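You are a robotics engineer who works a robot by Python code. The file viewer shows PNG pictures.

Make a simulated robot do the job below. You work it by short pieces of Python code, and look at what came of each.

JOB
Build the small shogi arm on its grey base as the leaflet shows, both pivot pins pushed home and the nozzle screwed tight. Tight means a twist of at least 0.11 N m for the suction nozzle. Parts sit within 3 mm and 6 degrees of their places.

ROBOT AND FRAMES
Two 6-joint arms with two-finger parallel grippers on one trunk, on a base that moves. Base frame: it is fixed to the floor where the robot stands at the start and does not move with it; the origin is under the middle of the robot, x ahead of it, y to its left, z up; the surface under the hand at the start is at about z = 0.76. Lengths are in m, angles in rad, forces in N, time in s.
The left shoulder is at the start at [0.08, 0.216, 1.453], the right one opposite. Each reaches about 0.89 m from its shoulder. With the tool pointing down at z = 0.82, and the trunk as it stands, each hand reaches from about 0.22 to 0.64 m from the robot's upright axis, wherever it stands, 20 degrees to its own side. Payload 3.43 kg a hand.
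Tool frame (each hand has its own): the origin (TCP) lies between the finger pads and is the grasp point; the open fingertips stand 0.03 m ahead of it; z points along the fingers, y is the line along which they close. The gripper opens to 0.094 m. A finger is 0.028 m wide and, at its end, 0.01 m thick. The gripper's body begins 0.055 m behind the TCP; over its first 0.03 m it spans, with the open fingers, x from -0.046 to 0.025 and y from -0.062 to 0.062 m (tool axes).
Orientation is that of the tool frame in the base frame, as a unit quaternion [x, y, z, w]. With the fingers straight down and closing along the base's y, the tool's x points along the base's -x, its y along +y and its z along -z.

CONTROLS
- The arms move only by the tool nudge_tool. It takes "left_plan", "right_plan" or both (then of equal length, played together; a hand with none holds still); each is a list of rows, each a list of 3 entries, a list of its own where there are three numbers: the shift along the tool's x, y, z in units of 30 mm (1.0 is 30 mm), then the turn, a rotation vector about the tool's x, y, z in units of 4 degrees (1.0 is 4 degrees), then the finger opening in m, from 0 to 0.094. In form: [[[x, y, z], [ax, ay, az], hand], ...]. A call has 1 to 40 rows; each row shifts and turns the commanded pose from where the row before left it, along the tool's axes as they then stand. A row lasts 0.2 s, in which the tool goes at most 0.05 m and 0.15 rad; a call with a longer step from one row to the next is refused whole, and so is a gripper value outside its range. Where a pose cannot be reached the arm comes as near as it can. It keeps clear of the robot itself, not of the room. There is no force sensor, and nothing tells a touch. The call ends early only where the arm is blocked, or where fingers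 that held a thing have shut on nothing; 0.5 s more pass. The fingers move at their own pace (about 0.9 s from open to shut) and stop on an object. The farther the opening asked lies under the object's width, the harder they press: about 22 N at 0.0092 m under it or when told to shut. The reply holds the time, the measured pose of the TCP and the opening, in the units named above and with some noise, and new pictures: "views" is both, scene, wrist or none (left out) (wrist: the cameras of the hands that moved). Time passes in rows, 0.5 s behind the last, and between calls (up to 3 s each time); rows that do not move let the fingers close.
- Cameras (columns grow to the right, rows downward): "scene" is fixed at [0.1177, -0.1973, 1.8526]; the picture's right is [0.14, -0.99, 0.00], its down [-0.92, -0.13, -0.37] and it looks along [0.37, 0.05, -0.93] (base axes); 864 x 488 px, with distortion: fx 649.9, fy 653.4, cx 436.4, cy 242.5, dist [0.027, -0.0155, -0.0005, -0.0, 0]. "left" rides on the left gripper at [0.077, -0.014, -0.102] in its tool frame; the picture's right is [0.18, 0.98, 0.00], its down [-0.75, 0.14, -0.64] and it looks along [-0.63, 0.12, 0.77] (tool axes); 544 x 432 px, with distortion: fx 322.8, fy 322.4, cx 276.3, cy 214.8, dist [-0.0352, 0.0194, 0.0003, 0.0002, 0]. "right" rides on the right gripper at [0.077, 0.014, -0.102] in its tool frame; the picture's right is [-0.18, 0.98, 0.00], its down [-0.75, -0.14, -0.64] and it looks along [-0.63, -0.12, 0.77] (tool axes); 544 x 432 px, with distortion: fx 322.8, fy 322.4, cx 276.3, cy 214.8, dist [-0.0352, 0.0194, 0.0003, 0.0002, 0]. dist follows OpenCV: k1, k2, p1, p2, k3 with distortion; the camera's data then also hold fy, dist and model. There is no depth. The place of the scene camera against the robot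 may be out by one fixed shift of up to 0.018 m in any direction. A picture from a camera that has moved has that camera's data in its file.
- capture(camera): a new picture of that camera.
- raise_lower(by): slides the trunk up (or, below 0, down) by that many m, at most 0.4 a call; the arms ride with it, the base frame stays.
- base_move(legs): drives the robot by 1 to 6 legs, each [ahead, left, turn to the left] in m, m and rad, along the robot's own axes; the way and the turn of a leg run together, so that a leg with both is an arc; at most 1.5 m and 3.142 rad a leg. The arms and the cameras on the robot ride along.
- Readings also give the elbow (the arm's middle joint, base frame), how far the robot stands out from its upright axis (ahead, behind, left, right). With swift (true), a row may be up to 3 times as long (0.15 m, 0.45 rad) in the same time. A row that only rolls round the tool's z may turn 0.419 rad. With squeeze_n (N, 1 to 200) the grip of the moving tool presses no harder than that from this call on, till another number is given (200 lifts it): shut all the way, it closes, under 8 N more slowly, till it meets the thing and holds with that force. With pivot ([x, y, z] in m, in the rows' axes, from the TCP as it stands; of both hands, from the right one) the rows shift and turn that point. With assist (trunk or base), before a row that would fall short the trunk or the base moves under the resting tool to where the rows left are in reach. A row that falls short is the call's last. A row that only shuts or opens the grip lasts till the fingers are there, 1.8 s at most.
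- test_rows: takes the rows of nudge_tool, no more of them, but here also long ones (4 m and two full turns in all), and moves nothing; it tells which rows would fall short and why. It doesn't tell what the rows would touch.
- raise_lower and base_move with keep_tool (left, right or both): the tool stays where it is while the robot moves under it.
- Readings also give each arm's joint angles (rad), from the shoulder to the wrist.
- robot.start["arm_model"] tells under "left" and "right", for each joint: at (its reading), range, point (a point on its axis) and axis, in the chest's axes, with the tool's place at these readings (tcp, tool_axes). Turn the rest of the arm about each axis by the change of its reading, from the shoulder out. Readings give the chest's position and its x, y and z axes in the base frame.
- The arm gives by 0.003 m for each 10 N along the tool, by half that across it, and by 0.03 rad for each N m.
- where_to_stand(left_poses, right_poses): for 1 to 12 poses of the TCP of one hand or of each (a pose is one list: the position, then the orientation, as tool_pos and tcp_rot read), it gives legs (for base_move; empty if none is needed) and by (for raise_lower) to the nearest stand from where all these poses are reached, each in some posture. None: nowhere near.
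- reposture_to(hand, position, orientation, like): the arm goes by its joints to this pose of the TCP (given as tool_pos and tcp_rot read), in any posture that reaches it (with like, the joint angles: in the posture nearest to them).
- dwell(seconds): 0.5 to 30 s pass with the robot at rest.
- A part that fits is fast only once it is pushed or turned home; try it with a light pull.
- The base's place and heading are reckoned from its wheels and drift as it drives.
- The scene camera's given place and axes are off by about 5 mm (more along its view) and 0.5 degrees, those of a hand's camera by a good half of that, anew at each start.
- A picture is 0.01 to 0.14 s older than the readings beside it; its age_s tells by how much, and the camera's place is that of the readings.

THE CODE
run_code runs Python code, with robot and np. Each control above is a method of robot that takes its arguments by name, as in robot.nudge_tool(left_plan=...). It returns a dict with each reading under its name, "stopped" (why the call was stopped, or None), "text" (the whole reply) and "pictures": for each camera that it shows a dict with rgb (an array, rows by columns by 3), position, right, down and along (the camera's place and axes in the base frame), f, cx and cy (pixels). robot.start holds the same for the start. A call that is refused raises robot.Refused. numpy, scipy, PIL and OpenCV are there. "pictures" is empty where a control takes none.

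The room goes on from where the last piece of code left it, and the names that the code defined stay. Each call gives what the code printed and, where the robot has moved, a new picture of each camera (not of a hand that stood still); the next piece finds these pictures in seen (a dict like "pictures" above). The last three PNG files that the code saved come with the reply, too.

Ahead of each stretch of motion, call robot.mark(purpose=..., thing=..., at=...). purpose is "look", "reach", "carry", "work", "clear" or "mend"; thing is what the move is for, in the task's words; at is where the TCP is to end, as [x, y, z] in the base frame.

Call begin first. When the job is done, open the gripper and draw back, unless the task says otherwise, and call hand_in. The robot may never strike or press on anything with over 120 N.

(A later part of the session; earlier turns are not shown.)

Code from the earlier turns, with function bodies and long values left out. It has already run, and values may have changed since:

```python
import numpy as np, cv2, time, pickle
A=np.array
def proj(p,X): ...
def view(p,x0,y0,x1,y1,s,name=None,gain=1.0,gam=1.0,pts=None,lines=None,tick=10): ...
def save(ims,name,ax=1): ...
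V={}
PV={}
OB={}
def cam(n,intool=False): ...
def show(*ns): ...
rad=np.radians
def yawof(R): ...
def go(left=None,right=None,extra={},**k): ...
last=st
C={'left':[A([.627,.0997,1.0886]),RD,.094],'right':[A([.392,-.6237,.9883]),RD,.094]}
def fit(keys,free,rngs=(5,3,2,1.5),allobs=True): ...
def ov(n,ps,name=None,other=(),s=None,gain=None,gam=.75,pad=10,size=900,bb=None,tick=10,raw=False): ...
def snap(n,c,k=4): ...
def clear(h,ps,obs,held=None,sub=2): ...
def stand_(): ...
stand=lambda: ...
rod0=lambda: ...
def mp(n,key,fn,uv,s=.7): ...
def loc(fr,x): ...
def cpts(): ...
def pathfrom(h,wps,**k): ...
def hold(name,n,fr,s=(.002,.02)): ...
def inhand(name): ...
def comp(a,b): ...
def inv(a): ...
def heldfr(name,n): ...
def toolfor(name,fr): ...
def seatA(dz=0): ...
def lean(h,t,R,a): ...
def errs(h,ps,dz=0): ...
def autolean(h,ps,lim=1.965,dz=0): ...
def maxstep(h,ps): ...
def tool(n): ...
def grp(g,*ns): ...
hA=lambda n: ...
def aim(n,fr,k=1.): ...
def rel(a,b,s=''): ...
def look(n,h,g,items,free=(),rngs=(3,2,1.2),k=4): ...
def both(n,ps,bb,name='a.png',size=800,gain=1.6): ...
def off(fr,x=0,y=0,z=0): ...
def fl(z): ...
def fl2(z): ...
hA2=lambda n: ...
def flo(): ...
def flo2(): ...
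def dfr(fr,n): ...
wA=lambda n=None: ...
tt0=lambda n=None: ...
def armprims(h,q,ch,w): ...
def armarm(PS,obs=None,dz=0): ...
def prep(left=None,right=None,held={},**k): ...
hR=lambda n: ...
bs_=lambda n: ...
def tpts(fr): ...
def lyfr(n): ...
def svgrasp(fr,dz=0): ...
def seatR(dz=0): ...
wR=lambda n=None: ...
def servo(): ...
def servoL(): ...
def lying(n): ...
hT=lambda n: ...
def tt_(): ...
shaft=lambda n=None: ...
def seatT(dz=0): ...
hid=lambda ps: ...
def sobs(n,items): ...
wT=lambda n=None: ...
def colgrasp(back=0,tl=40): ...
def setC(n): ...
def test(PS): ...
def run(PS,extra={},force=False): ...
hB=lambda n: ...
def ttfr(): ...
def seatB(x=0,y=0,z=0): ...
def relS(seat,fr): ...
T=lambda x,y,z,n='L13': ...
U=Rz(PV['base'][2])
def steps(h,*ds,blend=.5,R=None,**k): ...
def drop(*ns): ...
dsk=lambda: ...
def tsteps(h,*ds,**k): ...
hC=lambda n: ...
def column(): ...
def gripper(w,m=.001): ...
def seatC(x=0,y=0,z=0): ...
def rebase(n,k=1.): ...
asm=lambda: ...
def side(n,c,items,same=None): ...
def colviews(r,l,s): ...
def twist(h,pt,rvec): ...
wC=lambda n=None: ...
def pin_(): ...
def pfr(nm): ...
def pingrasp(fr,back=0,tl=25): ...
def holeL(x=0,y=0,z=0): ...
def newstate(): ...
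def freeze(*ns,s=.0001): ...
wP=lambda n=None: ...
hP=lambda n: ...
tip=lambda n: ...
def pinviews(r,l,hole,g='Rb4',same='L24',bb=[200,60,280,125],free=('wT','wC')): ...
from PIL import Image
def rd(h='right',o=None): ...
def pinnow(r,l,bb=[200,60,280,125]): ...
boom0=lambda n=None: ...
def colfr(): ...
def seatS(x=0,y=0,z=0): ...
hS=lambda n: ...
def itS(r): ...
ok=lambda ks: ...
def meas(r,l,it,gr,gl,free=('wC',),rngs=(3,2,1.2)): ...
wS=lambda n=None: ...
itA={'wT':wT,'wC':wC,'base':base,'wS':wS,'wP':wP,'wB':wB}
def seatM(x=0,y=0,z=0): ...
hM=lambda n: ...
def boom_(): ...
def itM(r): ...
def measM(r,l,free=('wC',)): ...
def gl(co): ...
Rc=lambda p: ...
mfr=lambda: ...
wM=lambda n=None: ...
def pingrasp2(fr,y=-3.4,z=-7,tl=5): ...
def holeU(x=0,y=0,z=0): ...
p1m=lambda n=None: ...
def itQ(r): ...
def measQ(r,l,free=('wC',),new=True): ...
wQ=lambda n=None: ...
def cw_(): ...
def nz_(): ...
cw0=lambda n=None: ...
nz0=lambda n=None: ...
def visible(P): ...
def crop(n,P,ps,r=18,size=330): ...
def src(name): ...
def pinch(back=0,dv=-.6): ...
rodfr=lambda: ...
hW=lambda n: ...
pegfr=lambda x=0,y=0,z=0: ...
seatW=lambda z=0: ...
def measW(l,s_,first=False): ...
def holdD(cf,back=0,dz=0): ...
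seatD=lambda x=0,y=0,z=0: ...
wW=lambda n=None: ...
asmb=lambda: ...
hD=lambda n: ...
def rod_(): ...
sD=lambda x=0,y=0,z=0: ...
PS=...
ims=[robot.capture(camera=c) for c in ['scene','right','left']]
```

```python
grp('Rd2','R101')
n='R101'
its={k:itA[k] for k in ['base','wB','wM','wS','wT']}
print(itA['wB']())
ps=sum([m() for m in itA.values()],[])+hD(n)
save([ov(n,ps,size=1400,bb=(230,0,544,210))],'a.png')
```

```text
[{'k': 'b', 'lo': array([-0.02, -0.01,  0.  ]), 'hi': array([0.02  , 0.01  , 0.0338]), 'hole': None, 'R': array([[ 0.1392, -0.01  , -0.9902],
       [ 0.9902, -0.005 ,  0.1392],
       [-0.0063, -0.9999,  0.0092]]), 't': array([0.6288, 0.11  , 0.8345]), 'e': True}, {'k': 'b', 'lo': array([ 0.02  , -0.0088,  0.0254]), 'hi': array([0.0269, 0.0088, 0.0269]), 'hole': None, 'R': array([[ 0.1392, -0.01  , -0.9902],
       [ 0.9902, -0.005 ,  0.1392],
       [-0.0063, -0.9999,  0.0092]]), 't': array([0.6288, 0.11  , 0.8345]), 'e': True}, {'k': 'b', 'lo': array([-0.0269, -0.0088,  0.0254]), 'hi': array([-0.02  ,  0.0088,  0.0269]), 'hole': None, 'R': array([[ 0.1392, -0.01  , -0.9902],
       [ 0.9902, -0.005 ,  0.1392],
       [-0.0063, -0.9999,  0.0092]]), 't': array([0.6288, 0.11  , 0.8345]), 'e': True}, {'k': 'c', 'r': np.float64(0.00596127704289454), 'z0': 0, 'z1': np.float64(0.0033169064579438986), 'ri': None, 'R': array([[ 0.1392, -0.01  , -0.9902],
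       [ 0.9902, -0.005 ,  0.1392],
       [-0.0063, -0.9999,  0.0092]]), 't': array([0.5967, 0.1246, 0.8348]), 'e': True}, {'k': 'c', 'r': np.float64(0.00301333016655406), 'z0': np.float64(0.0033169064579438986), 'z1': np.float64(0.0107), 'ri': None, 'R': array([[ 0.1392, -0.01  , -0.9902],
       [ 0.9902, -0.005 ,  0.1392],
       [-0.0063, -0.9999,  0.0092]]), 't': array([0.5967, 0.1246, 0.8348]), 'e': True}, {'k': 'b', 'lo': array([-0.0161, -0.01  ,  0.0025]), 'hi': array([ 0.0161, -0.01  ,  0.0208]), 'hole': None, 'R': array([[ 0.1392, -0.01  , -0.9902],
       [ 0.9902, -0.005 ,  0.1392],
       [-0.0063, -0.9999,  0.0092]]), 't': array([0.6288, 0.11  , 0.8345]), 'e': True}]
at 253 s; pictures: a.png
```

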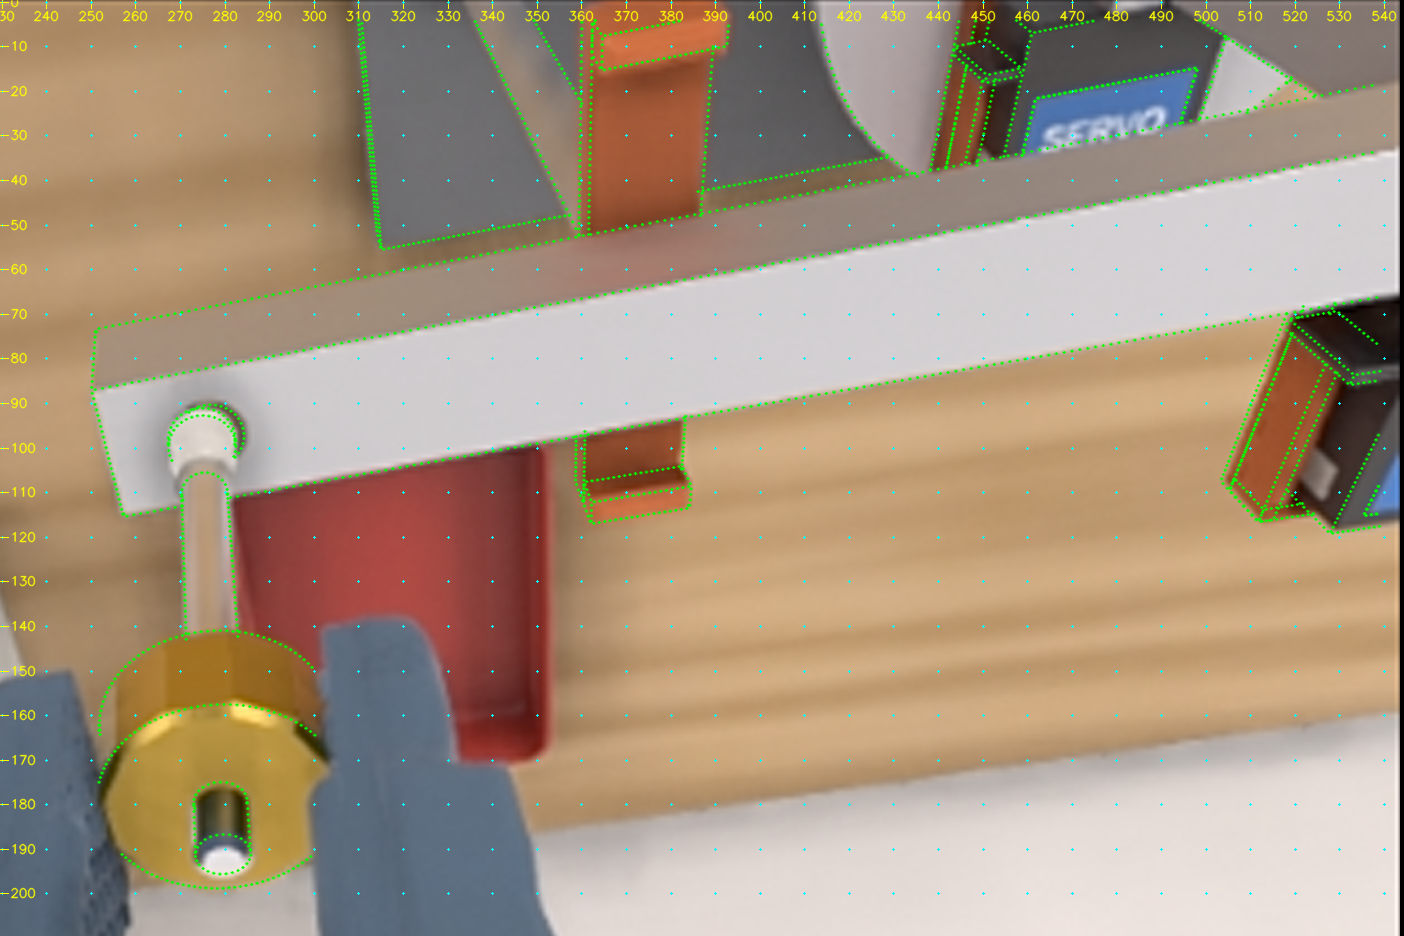

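```python
n='R101'
sobs(n,itA)
ks=[(n,k) for k in itA if (n,k) in OB]
fit(ks,['d_'+n,'g_Rd2'],(3,2,1.2),False);show('d_'+n,'g_Rd2')
f=heldfr('hD',n)
rel(seatD(),f,'collar'); rel(seatD(),off(f,0,0,-62),'cup')
c=cam(n); d=seatD()[0]-c['position']; print('ray',U.T@d/np.linalg.norm(d),np.linalg.norm(d))
ps=sum([m() for m in itA.values()],[])+hD(n)
both(n,ps,(258,80,298,120),size=800,gain=1.2)
print(proj(c,A([seatD()[0],off(f,0,0,-62)[0]])))
```

```text
rms 0.41 n 1123 N 12
d_R101 [-0.   0.   0.   0.   0.  -0.1] +- [0.5 0.5 0.5 1.3 1.3 1.3]
g_Rd2 [-0.1  0.   0.   0.   0.1 -0.3] +- [0.5 0.5 0.5 1.4 1.4 1.4]
collar mm [ 0.44 -4.66 70.37] deg [ 0.15 -0.19  0.28]
cup mm [ 0.65 -4.5   8.37] deg [ 0.15 -0.19  0.28]
ray [ 0.0594  0.4767 -0.8771] 0.2192164815807296
[[276.6958  97.6753]
 [274.7569  98.0995]]
at 253 s; pictures: a.png
```

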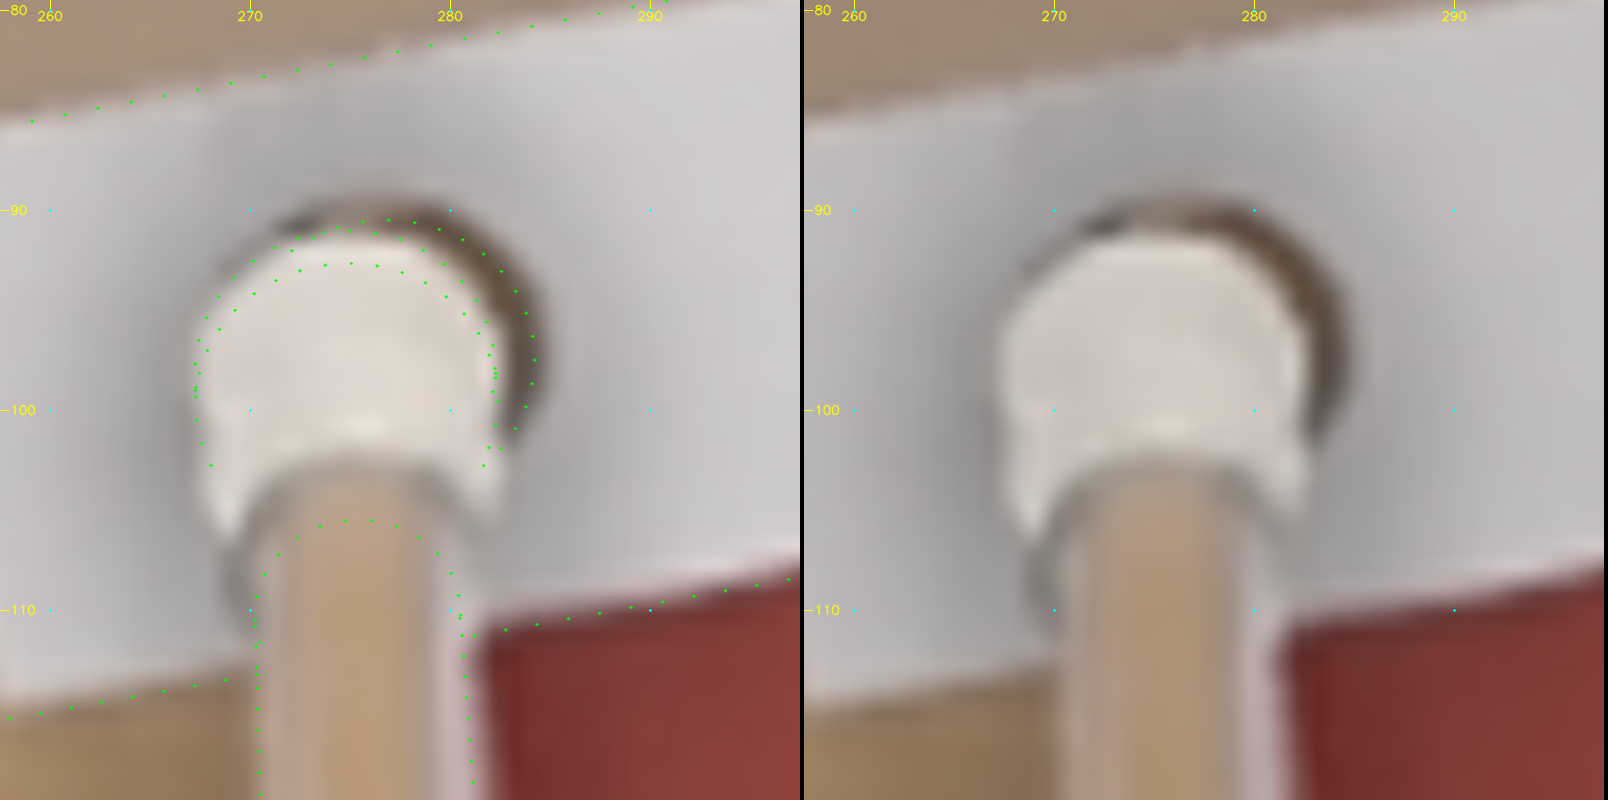

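```python
steps('right',(-.6,3.9,-6,3))
def mrod(n,g='Rd2',bb=(258,80,298,120)):
    snap(n,'right',4);grp(g,n);sobs(n,itA)
    ks=[(n,k) for k in itA if (n,k) in OB]
    fit(ks,['d_'+n],(3,2,1.2),False);show('d_'+n)
    f=heldfr('hD',n)
    rel(seatD(),f,'collar'); rel(seatD(),off(f,0,0,-62),'cup')
    ps=sum([m() for m in itA.values()],[])+hD(n)
    both(n,ps,bb,size=800,gain=1.2)
mrod('R102')
```

```text
right cmd [ 0.5469 -0.0702  1.0787] read-cmd [-1.1 -0.9  2.4] [-4.1 -2.3  5.4] fk-cmd [-1.1 -1.4  2.5] [-4.9 -2.4  4.3] w 0.0239
rms 0.37 n 1048 N 6
d_R102 [-0.6  0.1  1.8 -1.8 -0.1  1.1] +- [0.1 0.1 0.2 0.4 0.4 0.4]
collar mm [ 0.31 -2.16 66.52] deg [ 0.23 -0.33  0.29]
cup mm [ 0.67 -1.91  4.52] deg [ 0.23 -0.33  0.29]
at 254 s; pictures: scene, right, a.png
```

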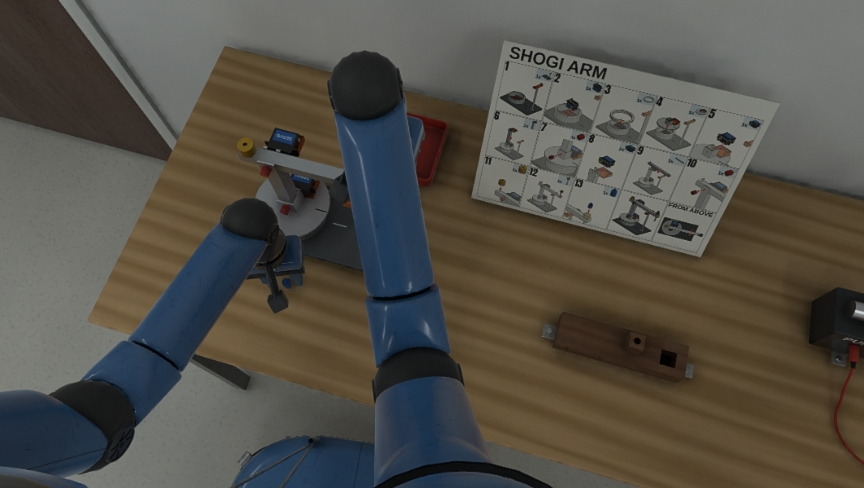

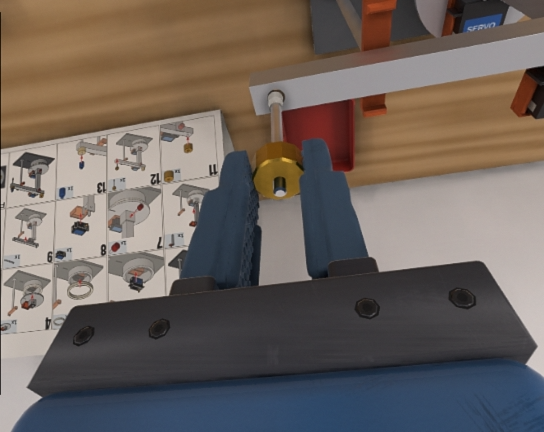

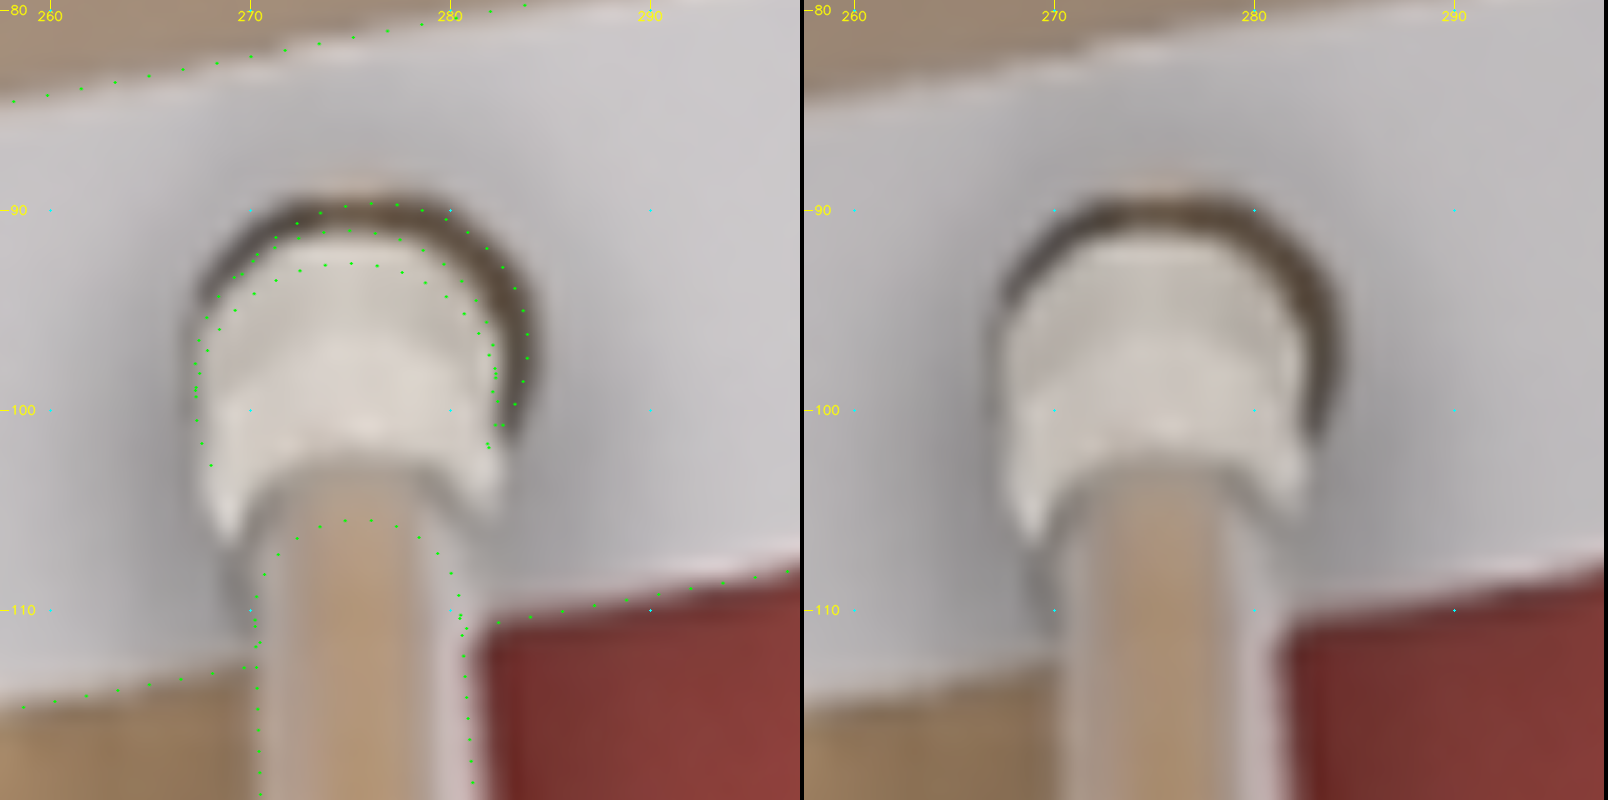

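```python
steps('right',(-.4,1.5,-3,3),(0,0,-6,3))
mrod('R103')
```

```text
right cmd [ 0.5485 -0.07    1.0697] read-cmd [-1.4 -0.6  9.8] [ -8.6 -10.1   4.9] fk-cmd [-0.8 -0.1  9.6] [-8.4 -8.   4.8] w 0.0239
rms 0.38 n 1063 N 6
d_R103 [-0.2 -0.2  0.3 -3.9 -2.9  5.2] +- [0.1 0.1 0.1 0.4 0.4 0.4]
collar mm [-0.53 -0.14 62.94] deg [ 0.74 -0.59  0.51]
cup mm [0.11 0.66 0.95] deg [ 0.74 -0.59  0.51]
at 255 s; pictures: scene, right, a.png
```

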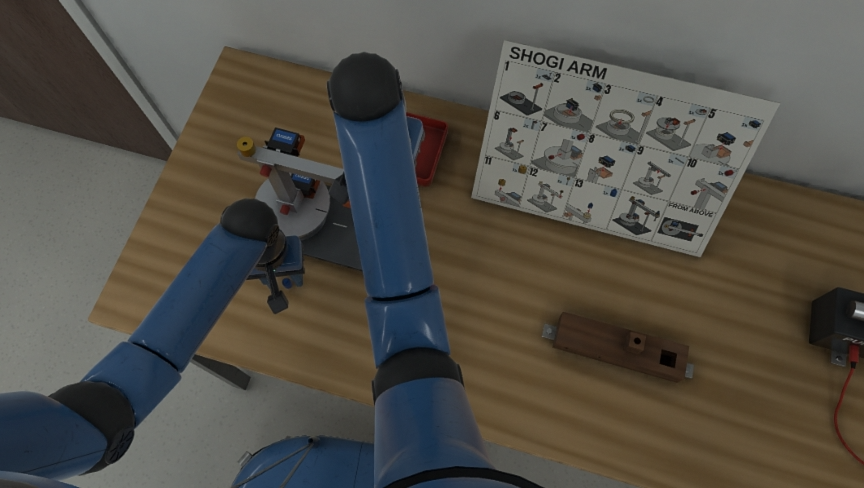

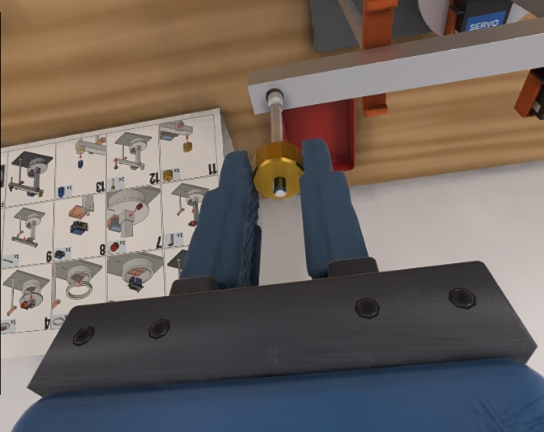

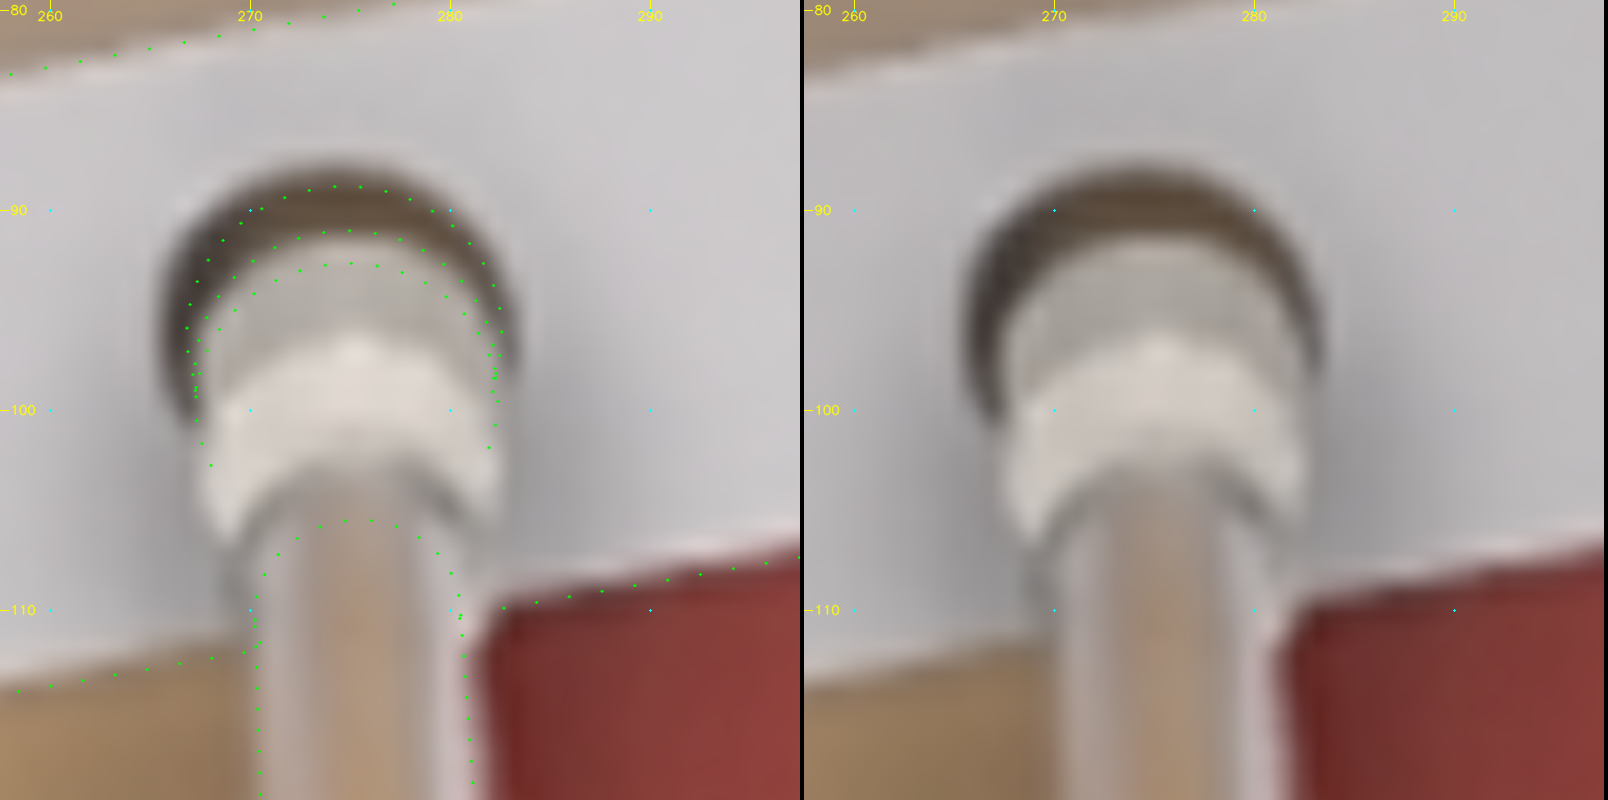

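```python
print({k:v for k,v in last.items() if k not in('pictures','text')})
n='R103'
ps=sum([m() for m in itA.values()],[])+hD(n)
save([ov(n,ps,size=1400,bb=(230,0,544,210))],'a.png')
snap('S34','scene',4)
both('S34',sum([m() for m in itA.values()],[]),(225,115,365,255),'b.png',size=900)
```

```text
{'stopped': None, 't': 255.2, 'left_tool_pos': [0.4467, 0.1136, 0.8173], 'left_tcp_rot': [-0.13, 0.992, 0.002, -0.002], 'left_width': 0.0352, 'left_joint angles': [-0.271, 0.115, 0.0, 1.265, -0.003, -1.386, 0.531], 'left_elbow': [0.1543, 0.1943, 1.1155], 'right_tool_pos': [0.5471, -0.0706, 1.0795], 'right_tcp_rot': [0.066, 0.994, -0.007, 0.083], 'right_width': 0.0239, 'right_joint angles': [-0.333, 0.38, 0.0, 1.724, -0.082, -1.958, 0.429], 'right_elbow': [0.2398, -0.1597, 1.1515], "right joints allow a turn about the tool's z of": [2.443, -3.316], 'trunk travel left (down, up)': [-0.804, 0.036], 'robot x, y, heading': [-0.0045, -0.0025, -0.001], 'stands out': [0.585, 0.332, 0.305, 0.305], 'chest position': [-0.0011, -0.0003, 1.4739], 'chest axes': [[1.0, -0.0002, 0.001], [0.0002, 1.0, 0.0002], [-0.001, -0.0002, 1.0]]}
at 255 s; pictures: a.png, b.png
```

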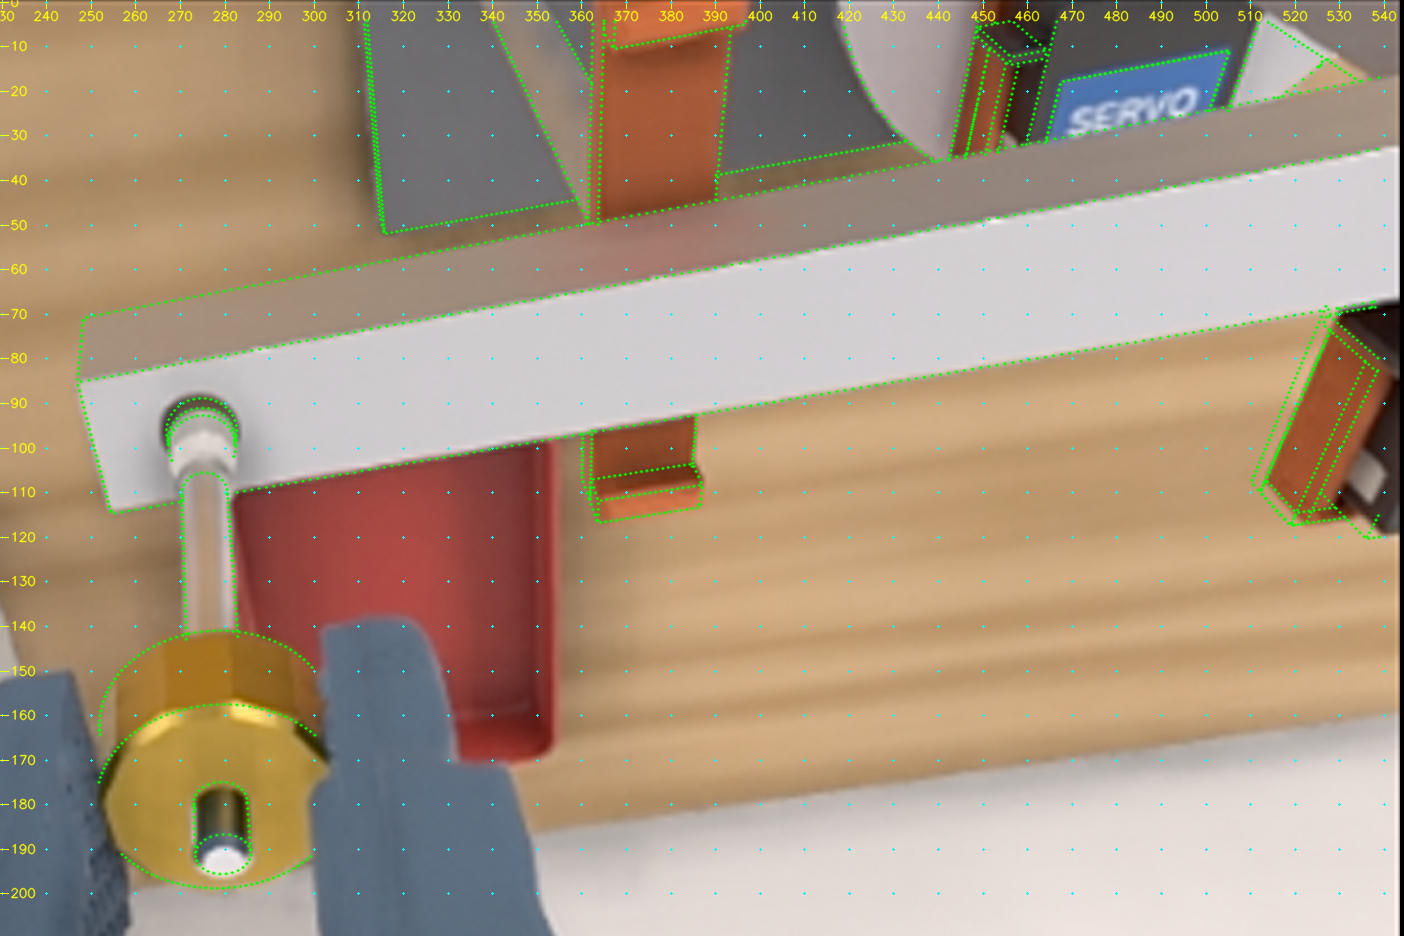

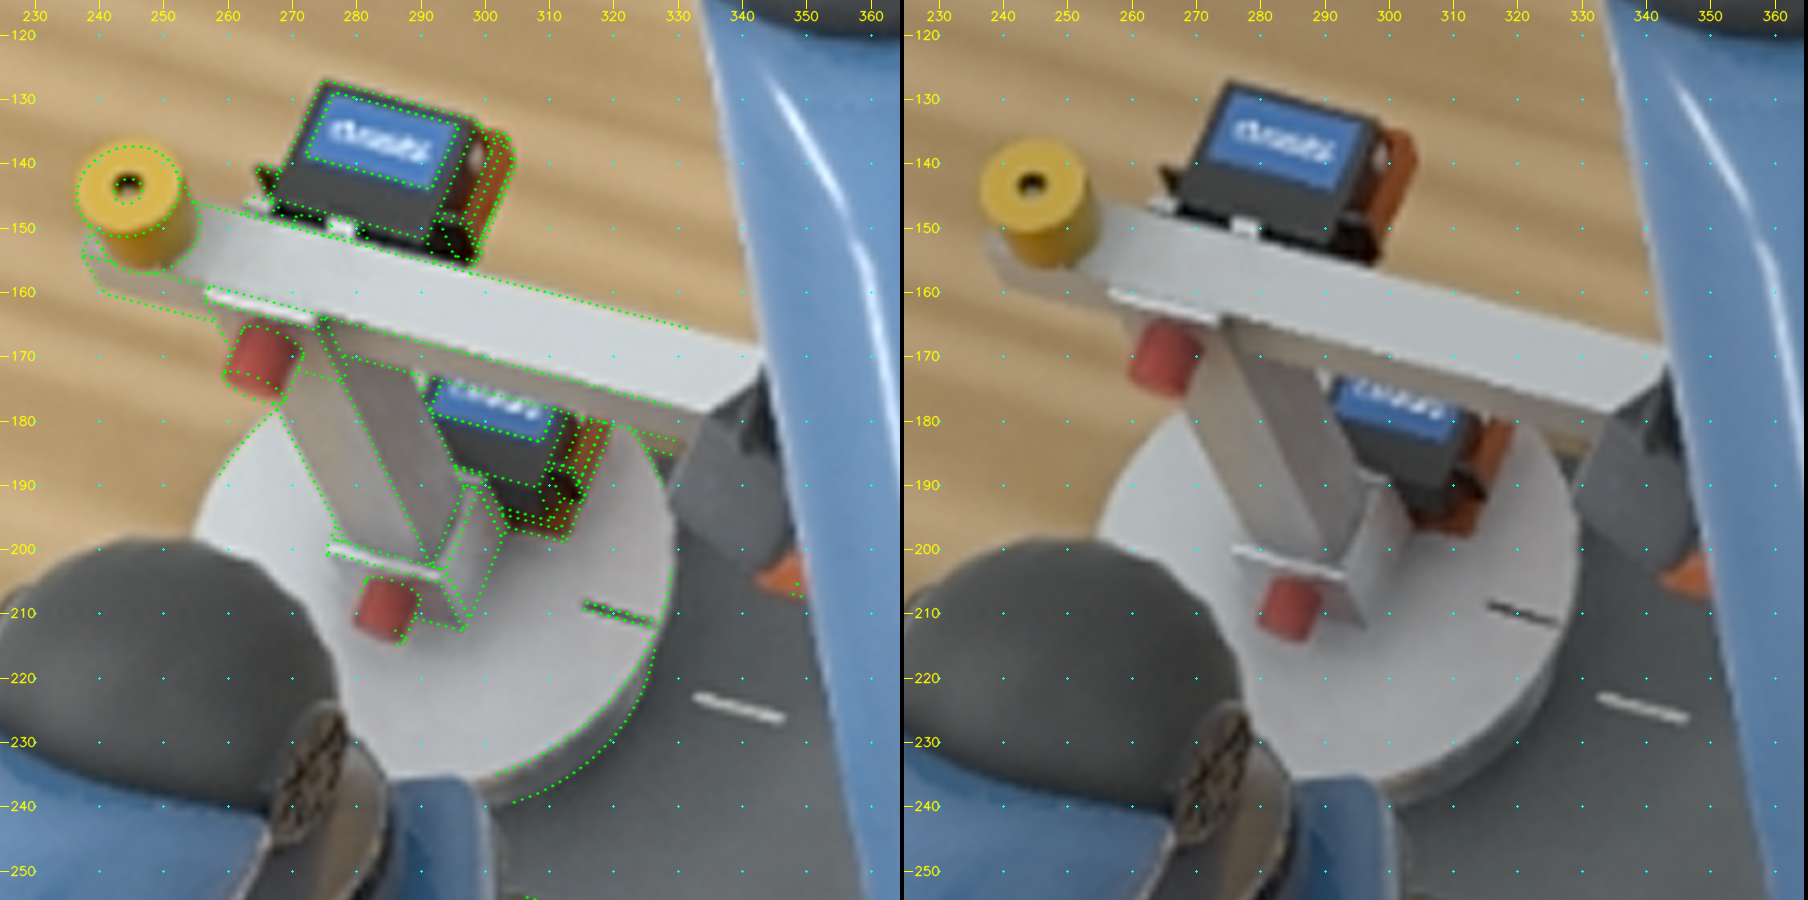

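```python
robot.mark(purpose='mend',thing='suction rod',at=[float(x) for x in C['right'][0]+U@A([.2,-1.3,7])*1e-3])
steps('right',(0.1,-.5,5.5,4),(.1,-.8,1.5,3))
mrod('R104')
print(last['chest position'],last['left_tool_pos'])
```

```text
right cmd [ 0.5472 -0.07    1.0767] read-cmd [0.5 0.2 2.9] [-4.1 -2.3  5.4] fk-cmd [-0.5  0.8  2. ] [-5.1 -2.4  7. ] w 0.0239
rms 0.35 n 1098 N 6
d_R104 [-0.4 -0.2  2.5 -2.6 -0.9 -1.6] +- [0.1 0.1 0.1 0.4 0.4 0.4]
collar mm [-1.47 -1.05 65.39] deg [ 0.24 -0.31  0.23]
cup mm [-1.13 -0.8   3.39] deg [ 0.24 -0.31  0.23]
[-0.0004, -0.0001, 1.4715] [0.4482, 0.1136, 0.8146]
at 256 s; pictures: scene, a.png
```

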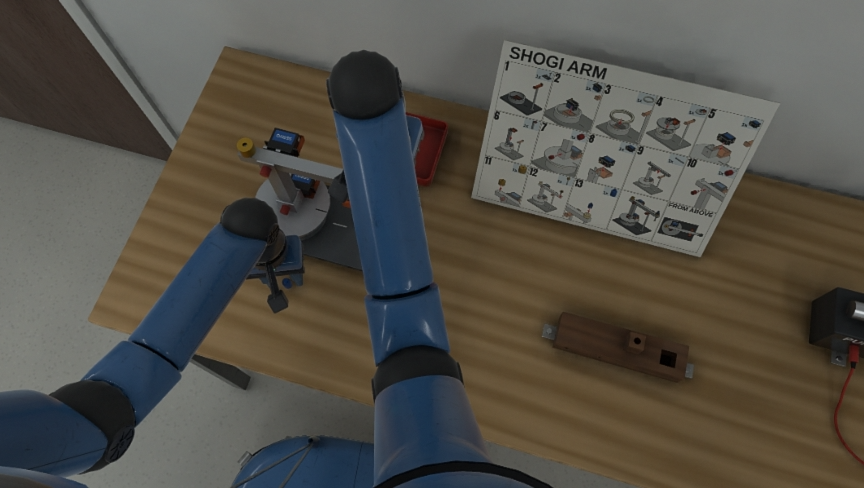

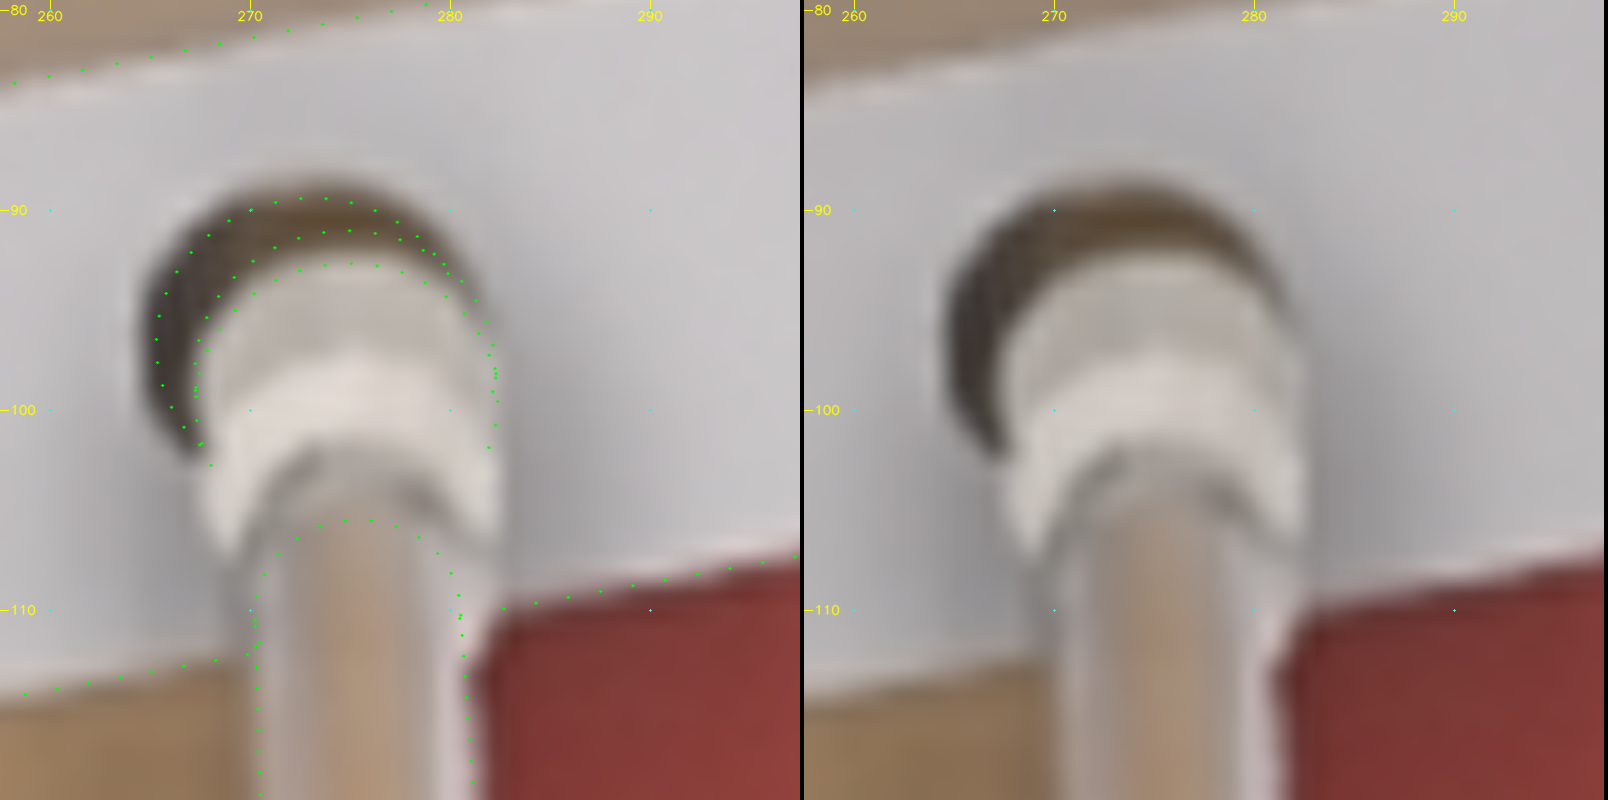

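```python
steps('right',(.6,-1.6,.6,3))
mrod('R105')
print(last['chest position'],last['left_tool_pos'])
```

```text
right cmd [ 0.5455 -0.0704  1.0773] read-cmd [0.9 0.1 2.5] [-2.2 -4.4  5.5] fk-cmd [-0.2  0.6  1.6] [-4.3 -4.2  6.7] w 0.0239
rms 0.36 n 1115 N 6
d_R105 [-1.   0.   2.3 -2.6  0.1 -1.5] +- [0.1 0.1 0.1 0.4 0.4 0.4]
collar mm [-0.56 -3.01 65.43] deg [ 0.29 -0.29  0.2 ]
cup mm [-0.24 -2.7   3.43] deg [ 0.29 -0.29  0.2 ]
[-0.0003, -0.0001, 1.4716] [0.4481, 0.1134, 0.8145]
at 257 s; pictures: scene, a.png
```

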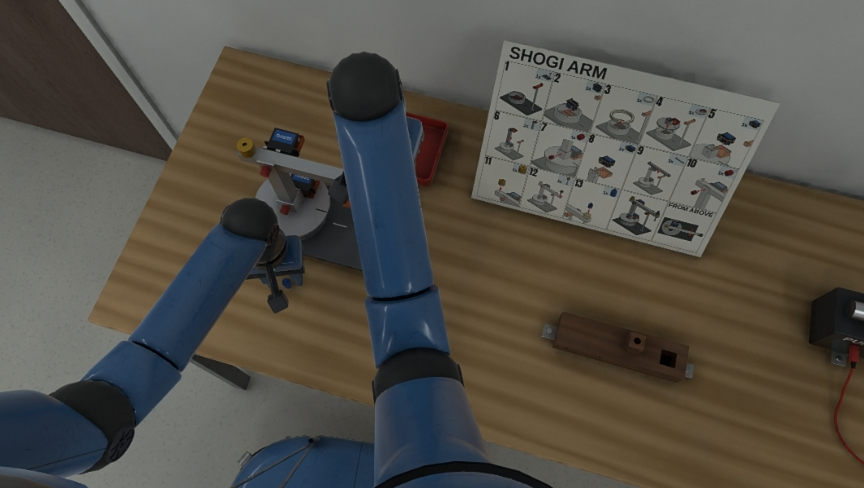

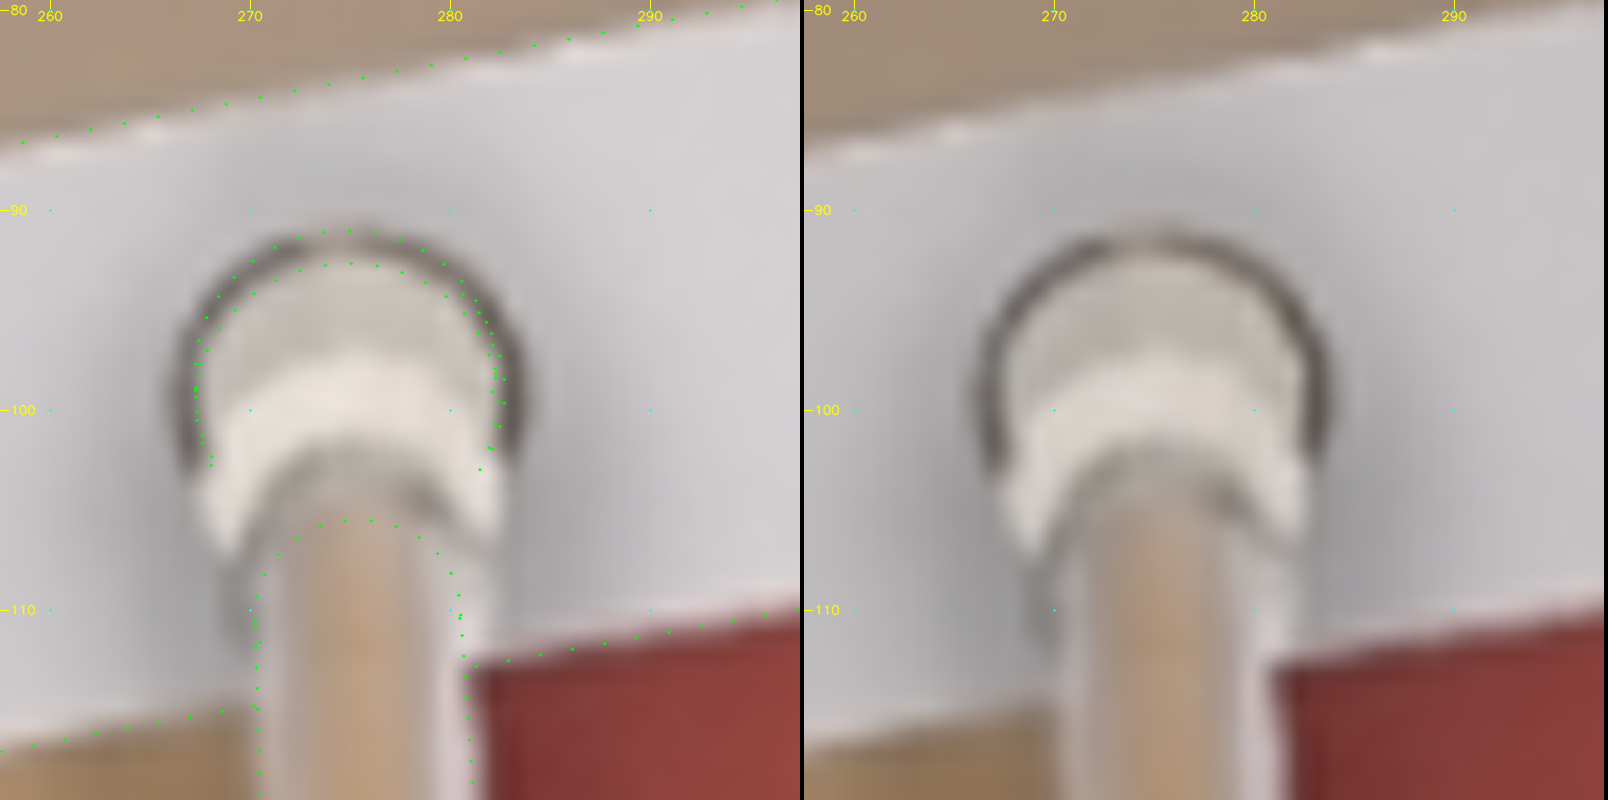

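```python
robot.mark(purpose='carry',thing='suction rod',at=[float(x) for x in toolfor('hD',seatD(0,0,0))[0]])
steps('right',(0,.5,-2,2.5),(0,0,-3,2.5))
mrod('R106')
print(last['chest position'],last['left_tool_pos'])
```

```text
right cmd [ 0.546  -0.0704  1.0723] read-cmd [ 1.  -0.3  3.3] [-4.1 -2.3  5.4] fk-cmd [-0.4  0.   2.8] [-5.  -3.4  6.4] w 0.0239
rms 0.37 n 1101 N 6
d_R106 [-0.9 -0.3  2.1 -1.6 -0.7 -1.3] +- [0.1 0.1 0.1 0.4 0.4 0.4]
collar mm [ 0.1  -2.18 61.4 ] deg [ 0.26 -0.31  0.22]
cup mm [ 0.44 -1.89 -0.6 ] deg [ 0.26 -0.31  0.22]
[-0.0004, -0.0003, 1.4716] [0.4482, 0.1134, 0.8145]
at 258 s; pictures: scene, right, a.png
```

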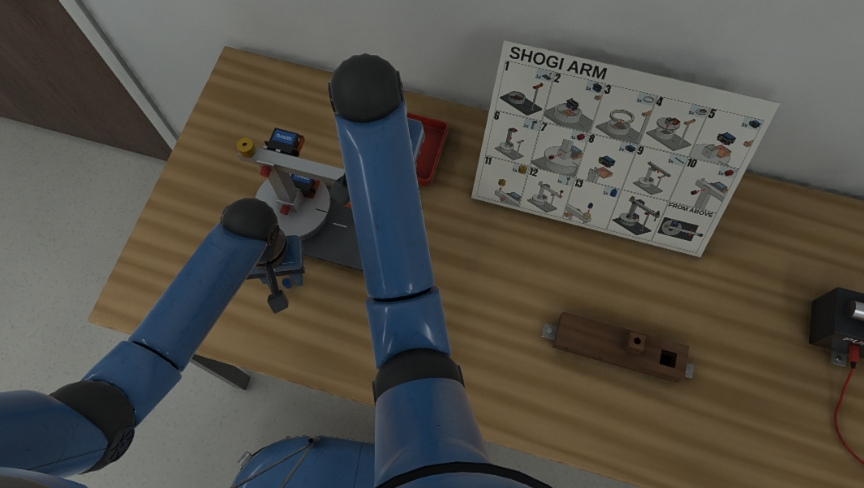

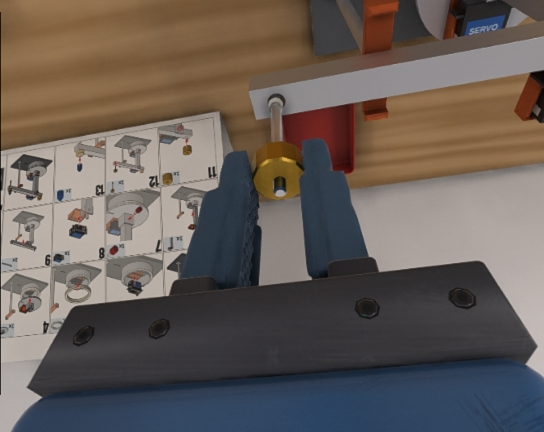

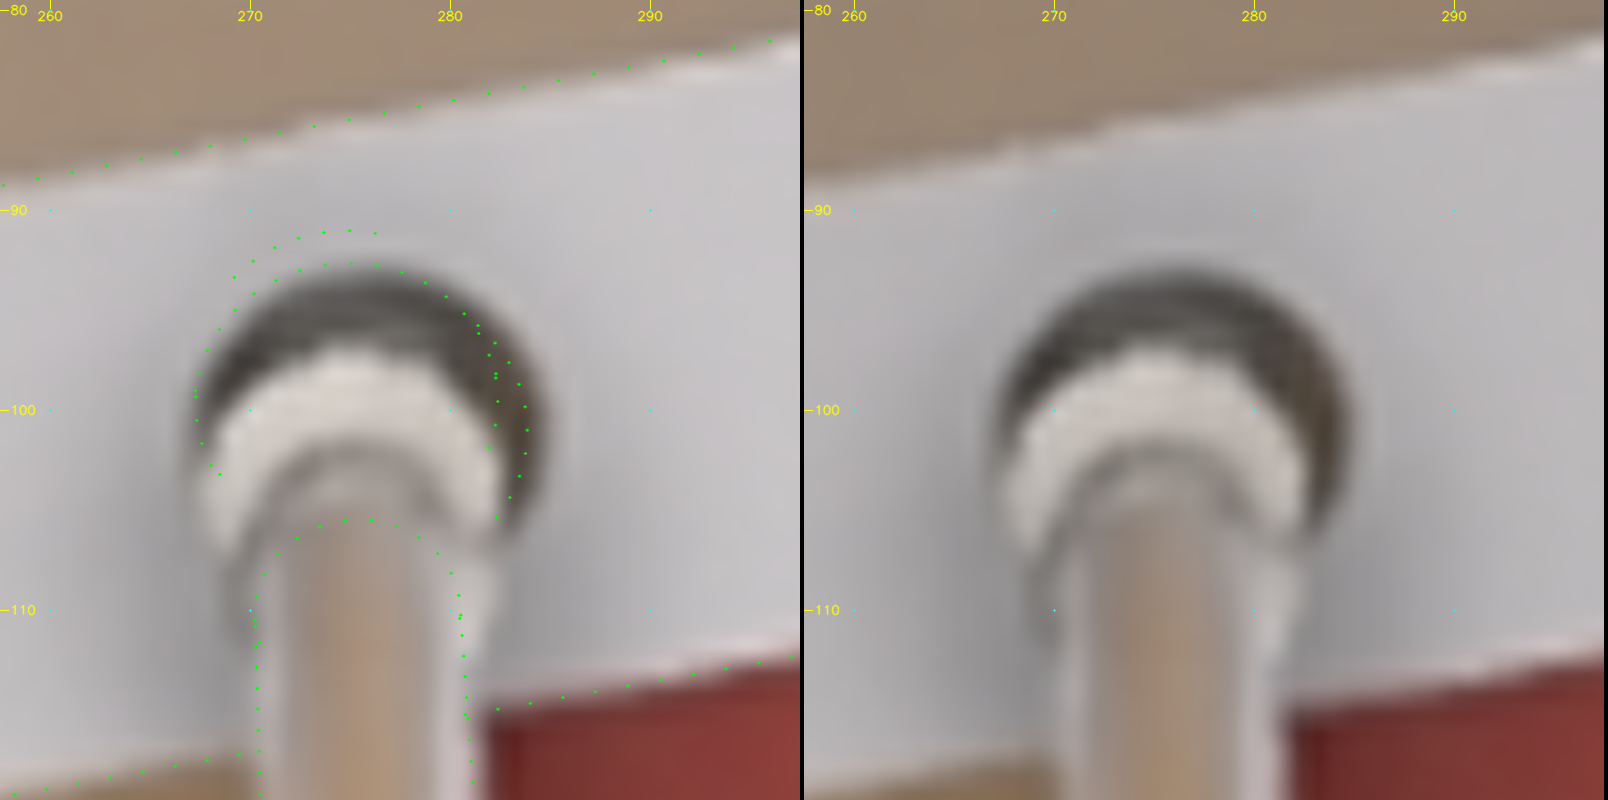

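```python
t0,R0,_=C['right']
f=heldfr('hD','R106')
pc=comp((t0,R0),inhand('hD'))[0]
t1,R1=twist('right',pc,U@A([rad(-.7),rad(.25),0]))
W=[(t0+U@A([-.3,.4,-22])*1e-3,R0,None,.006),(t1+U@A([-.3,1.3,-56.5])*1e-3,R1,None,.012)]
go(right=W,blend=1)
mrod('R107',bb=(225,115,325,215))
print(last['chest position'],last['left_tool_pos'])
```

```text
right cmd [ 0.5477 -0.0705  1.0158] read-cmd [ 0.7 -1.   7.1] [ 4.9 -4.8  2.4] fk-cmd [-0.2 -0.8  6.3] [ 2.5 -7.2  4.8] w 0.0239
rms 0.42 n 1213 N 6
d_R107 [-0.2 -0.1 -1.1 -1.9 -2.6  1.4] +- [0.1 0.  0.1 0.3 0.3 0.4]
collar mm [0.2  0.15 4.63] deg [-0.21  0.4   0.23]
cup mm [ -0.24  -0.08 -57.37] deg [-0.21  0.4   0.23]
[-0.0015, -0.0, 1.4728] [0.4472, 0.1148, 0.8158]
at 260 s; pictures: scene, right, a.png
```

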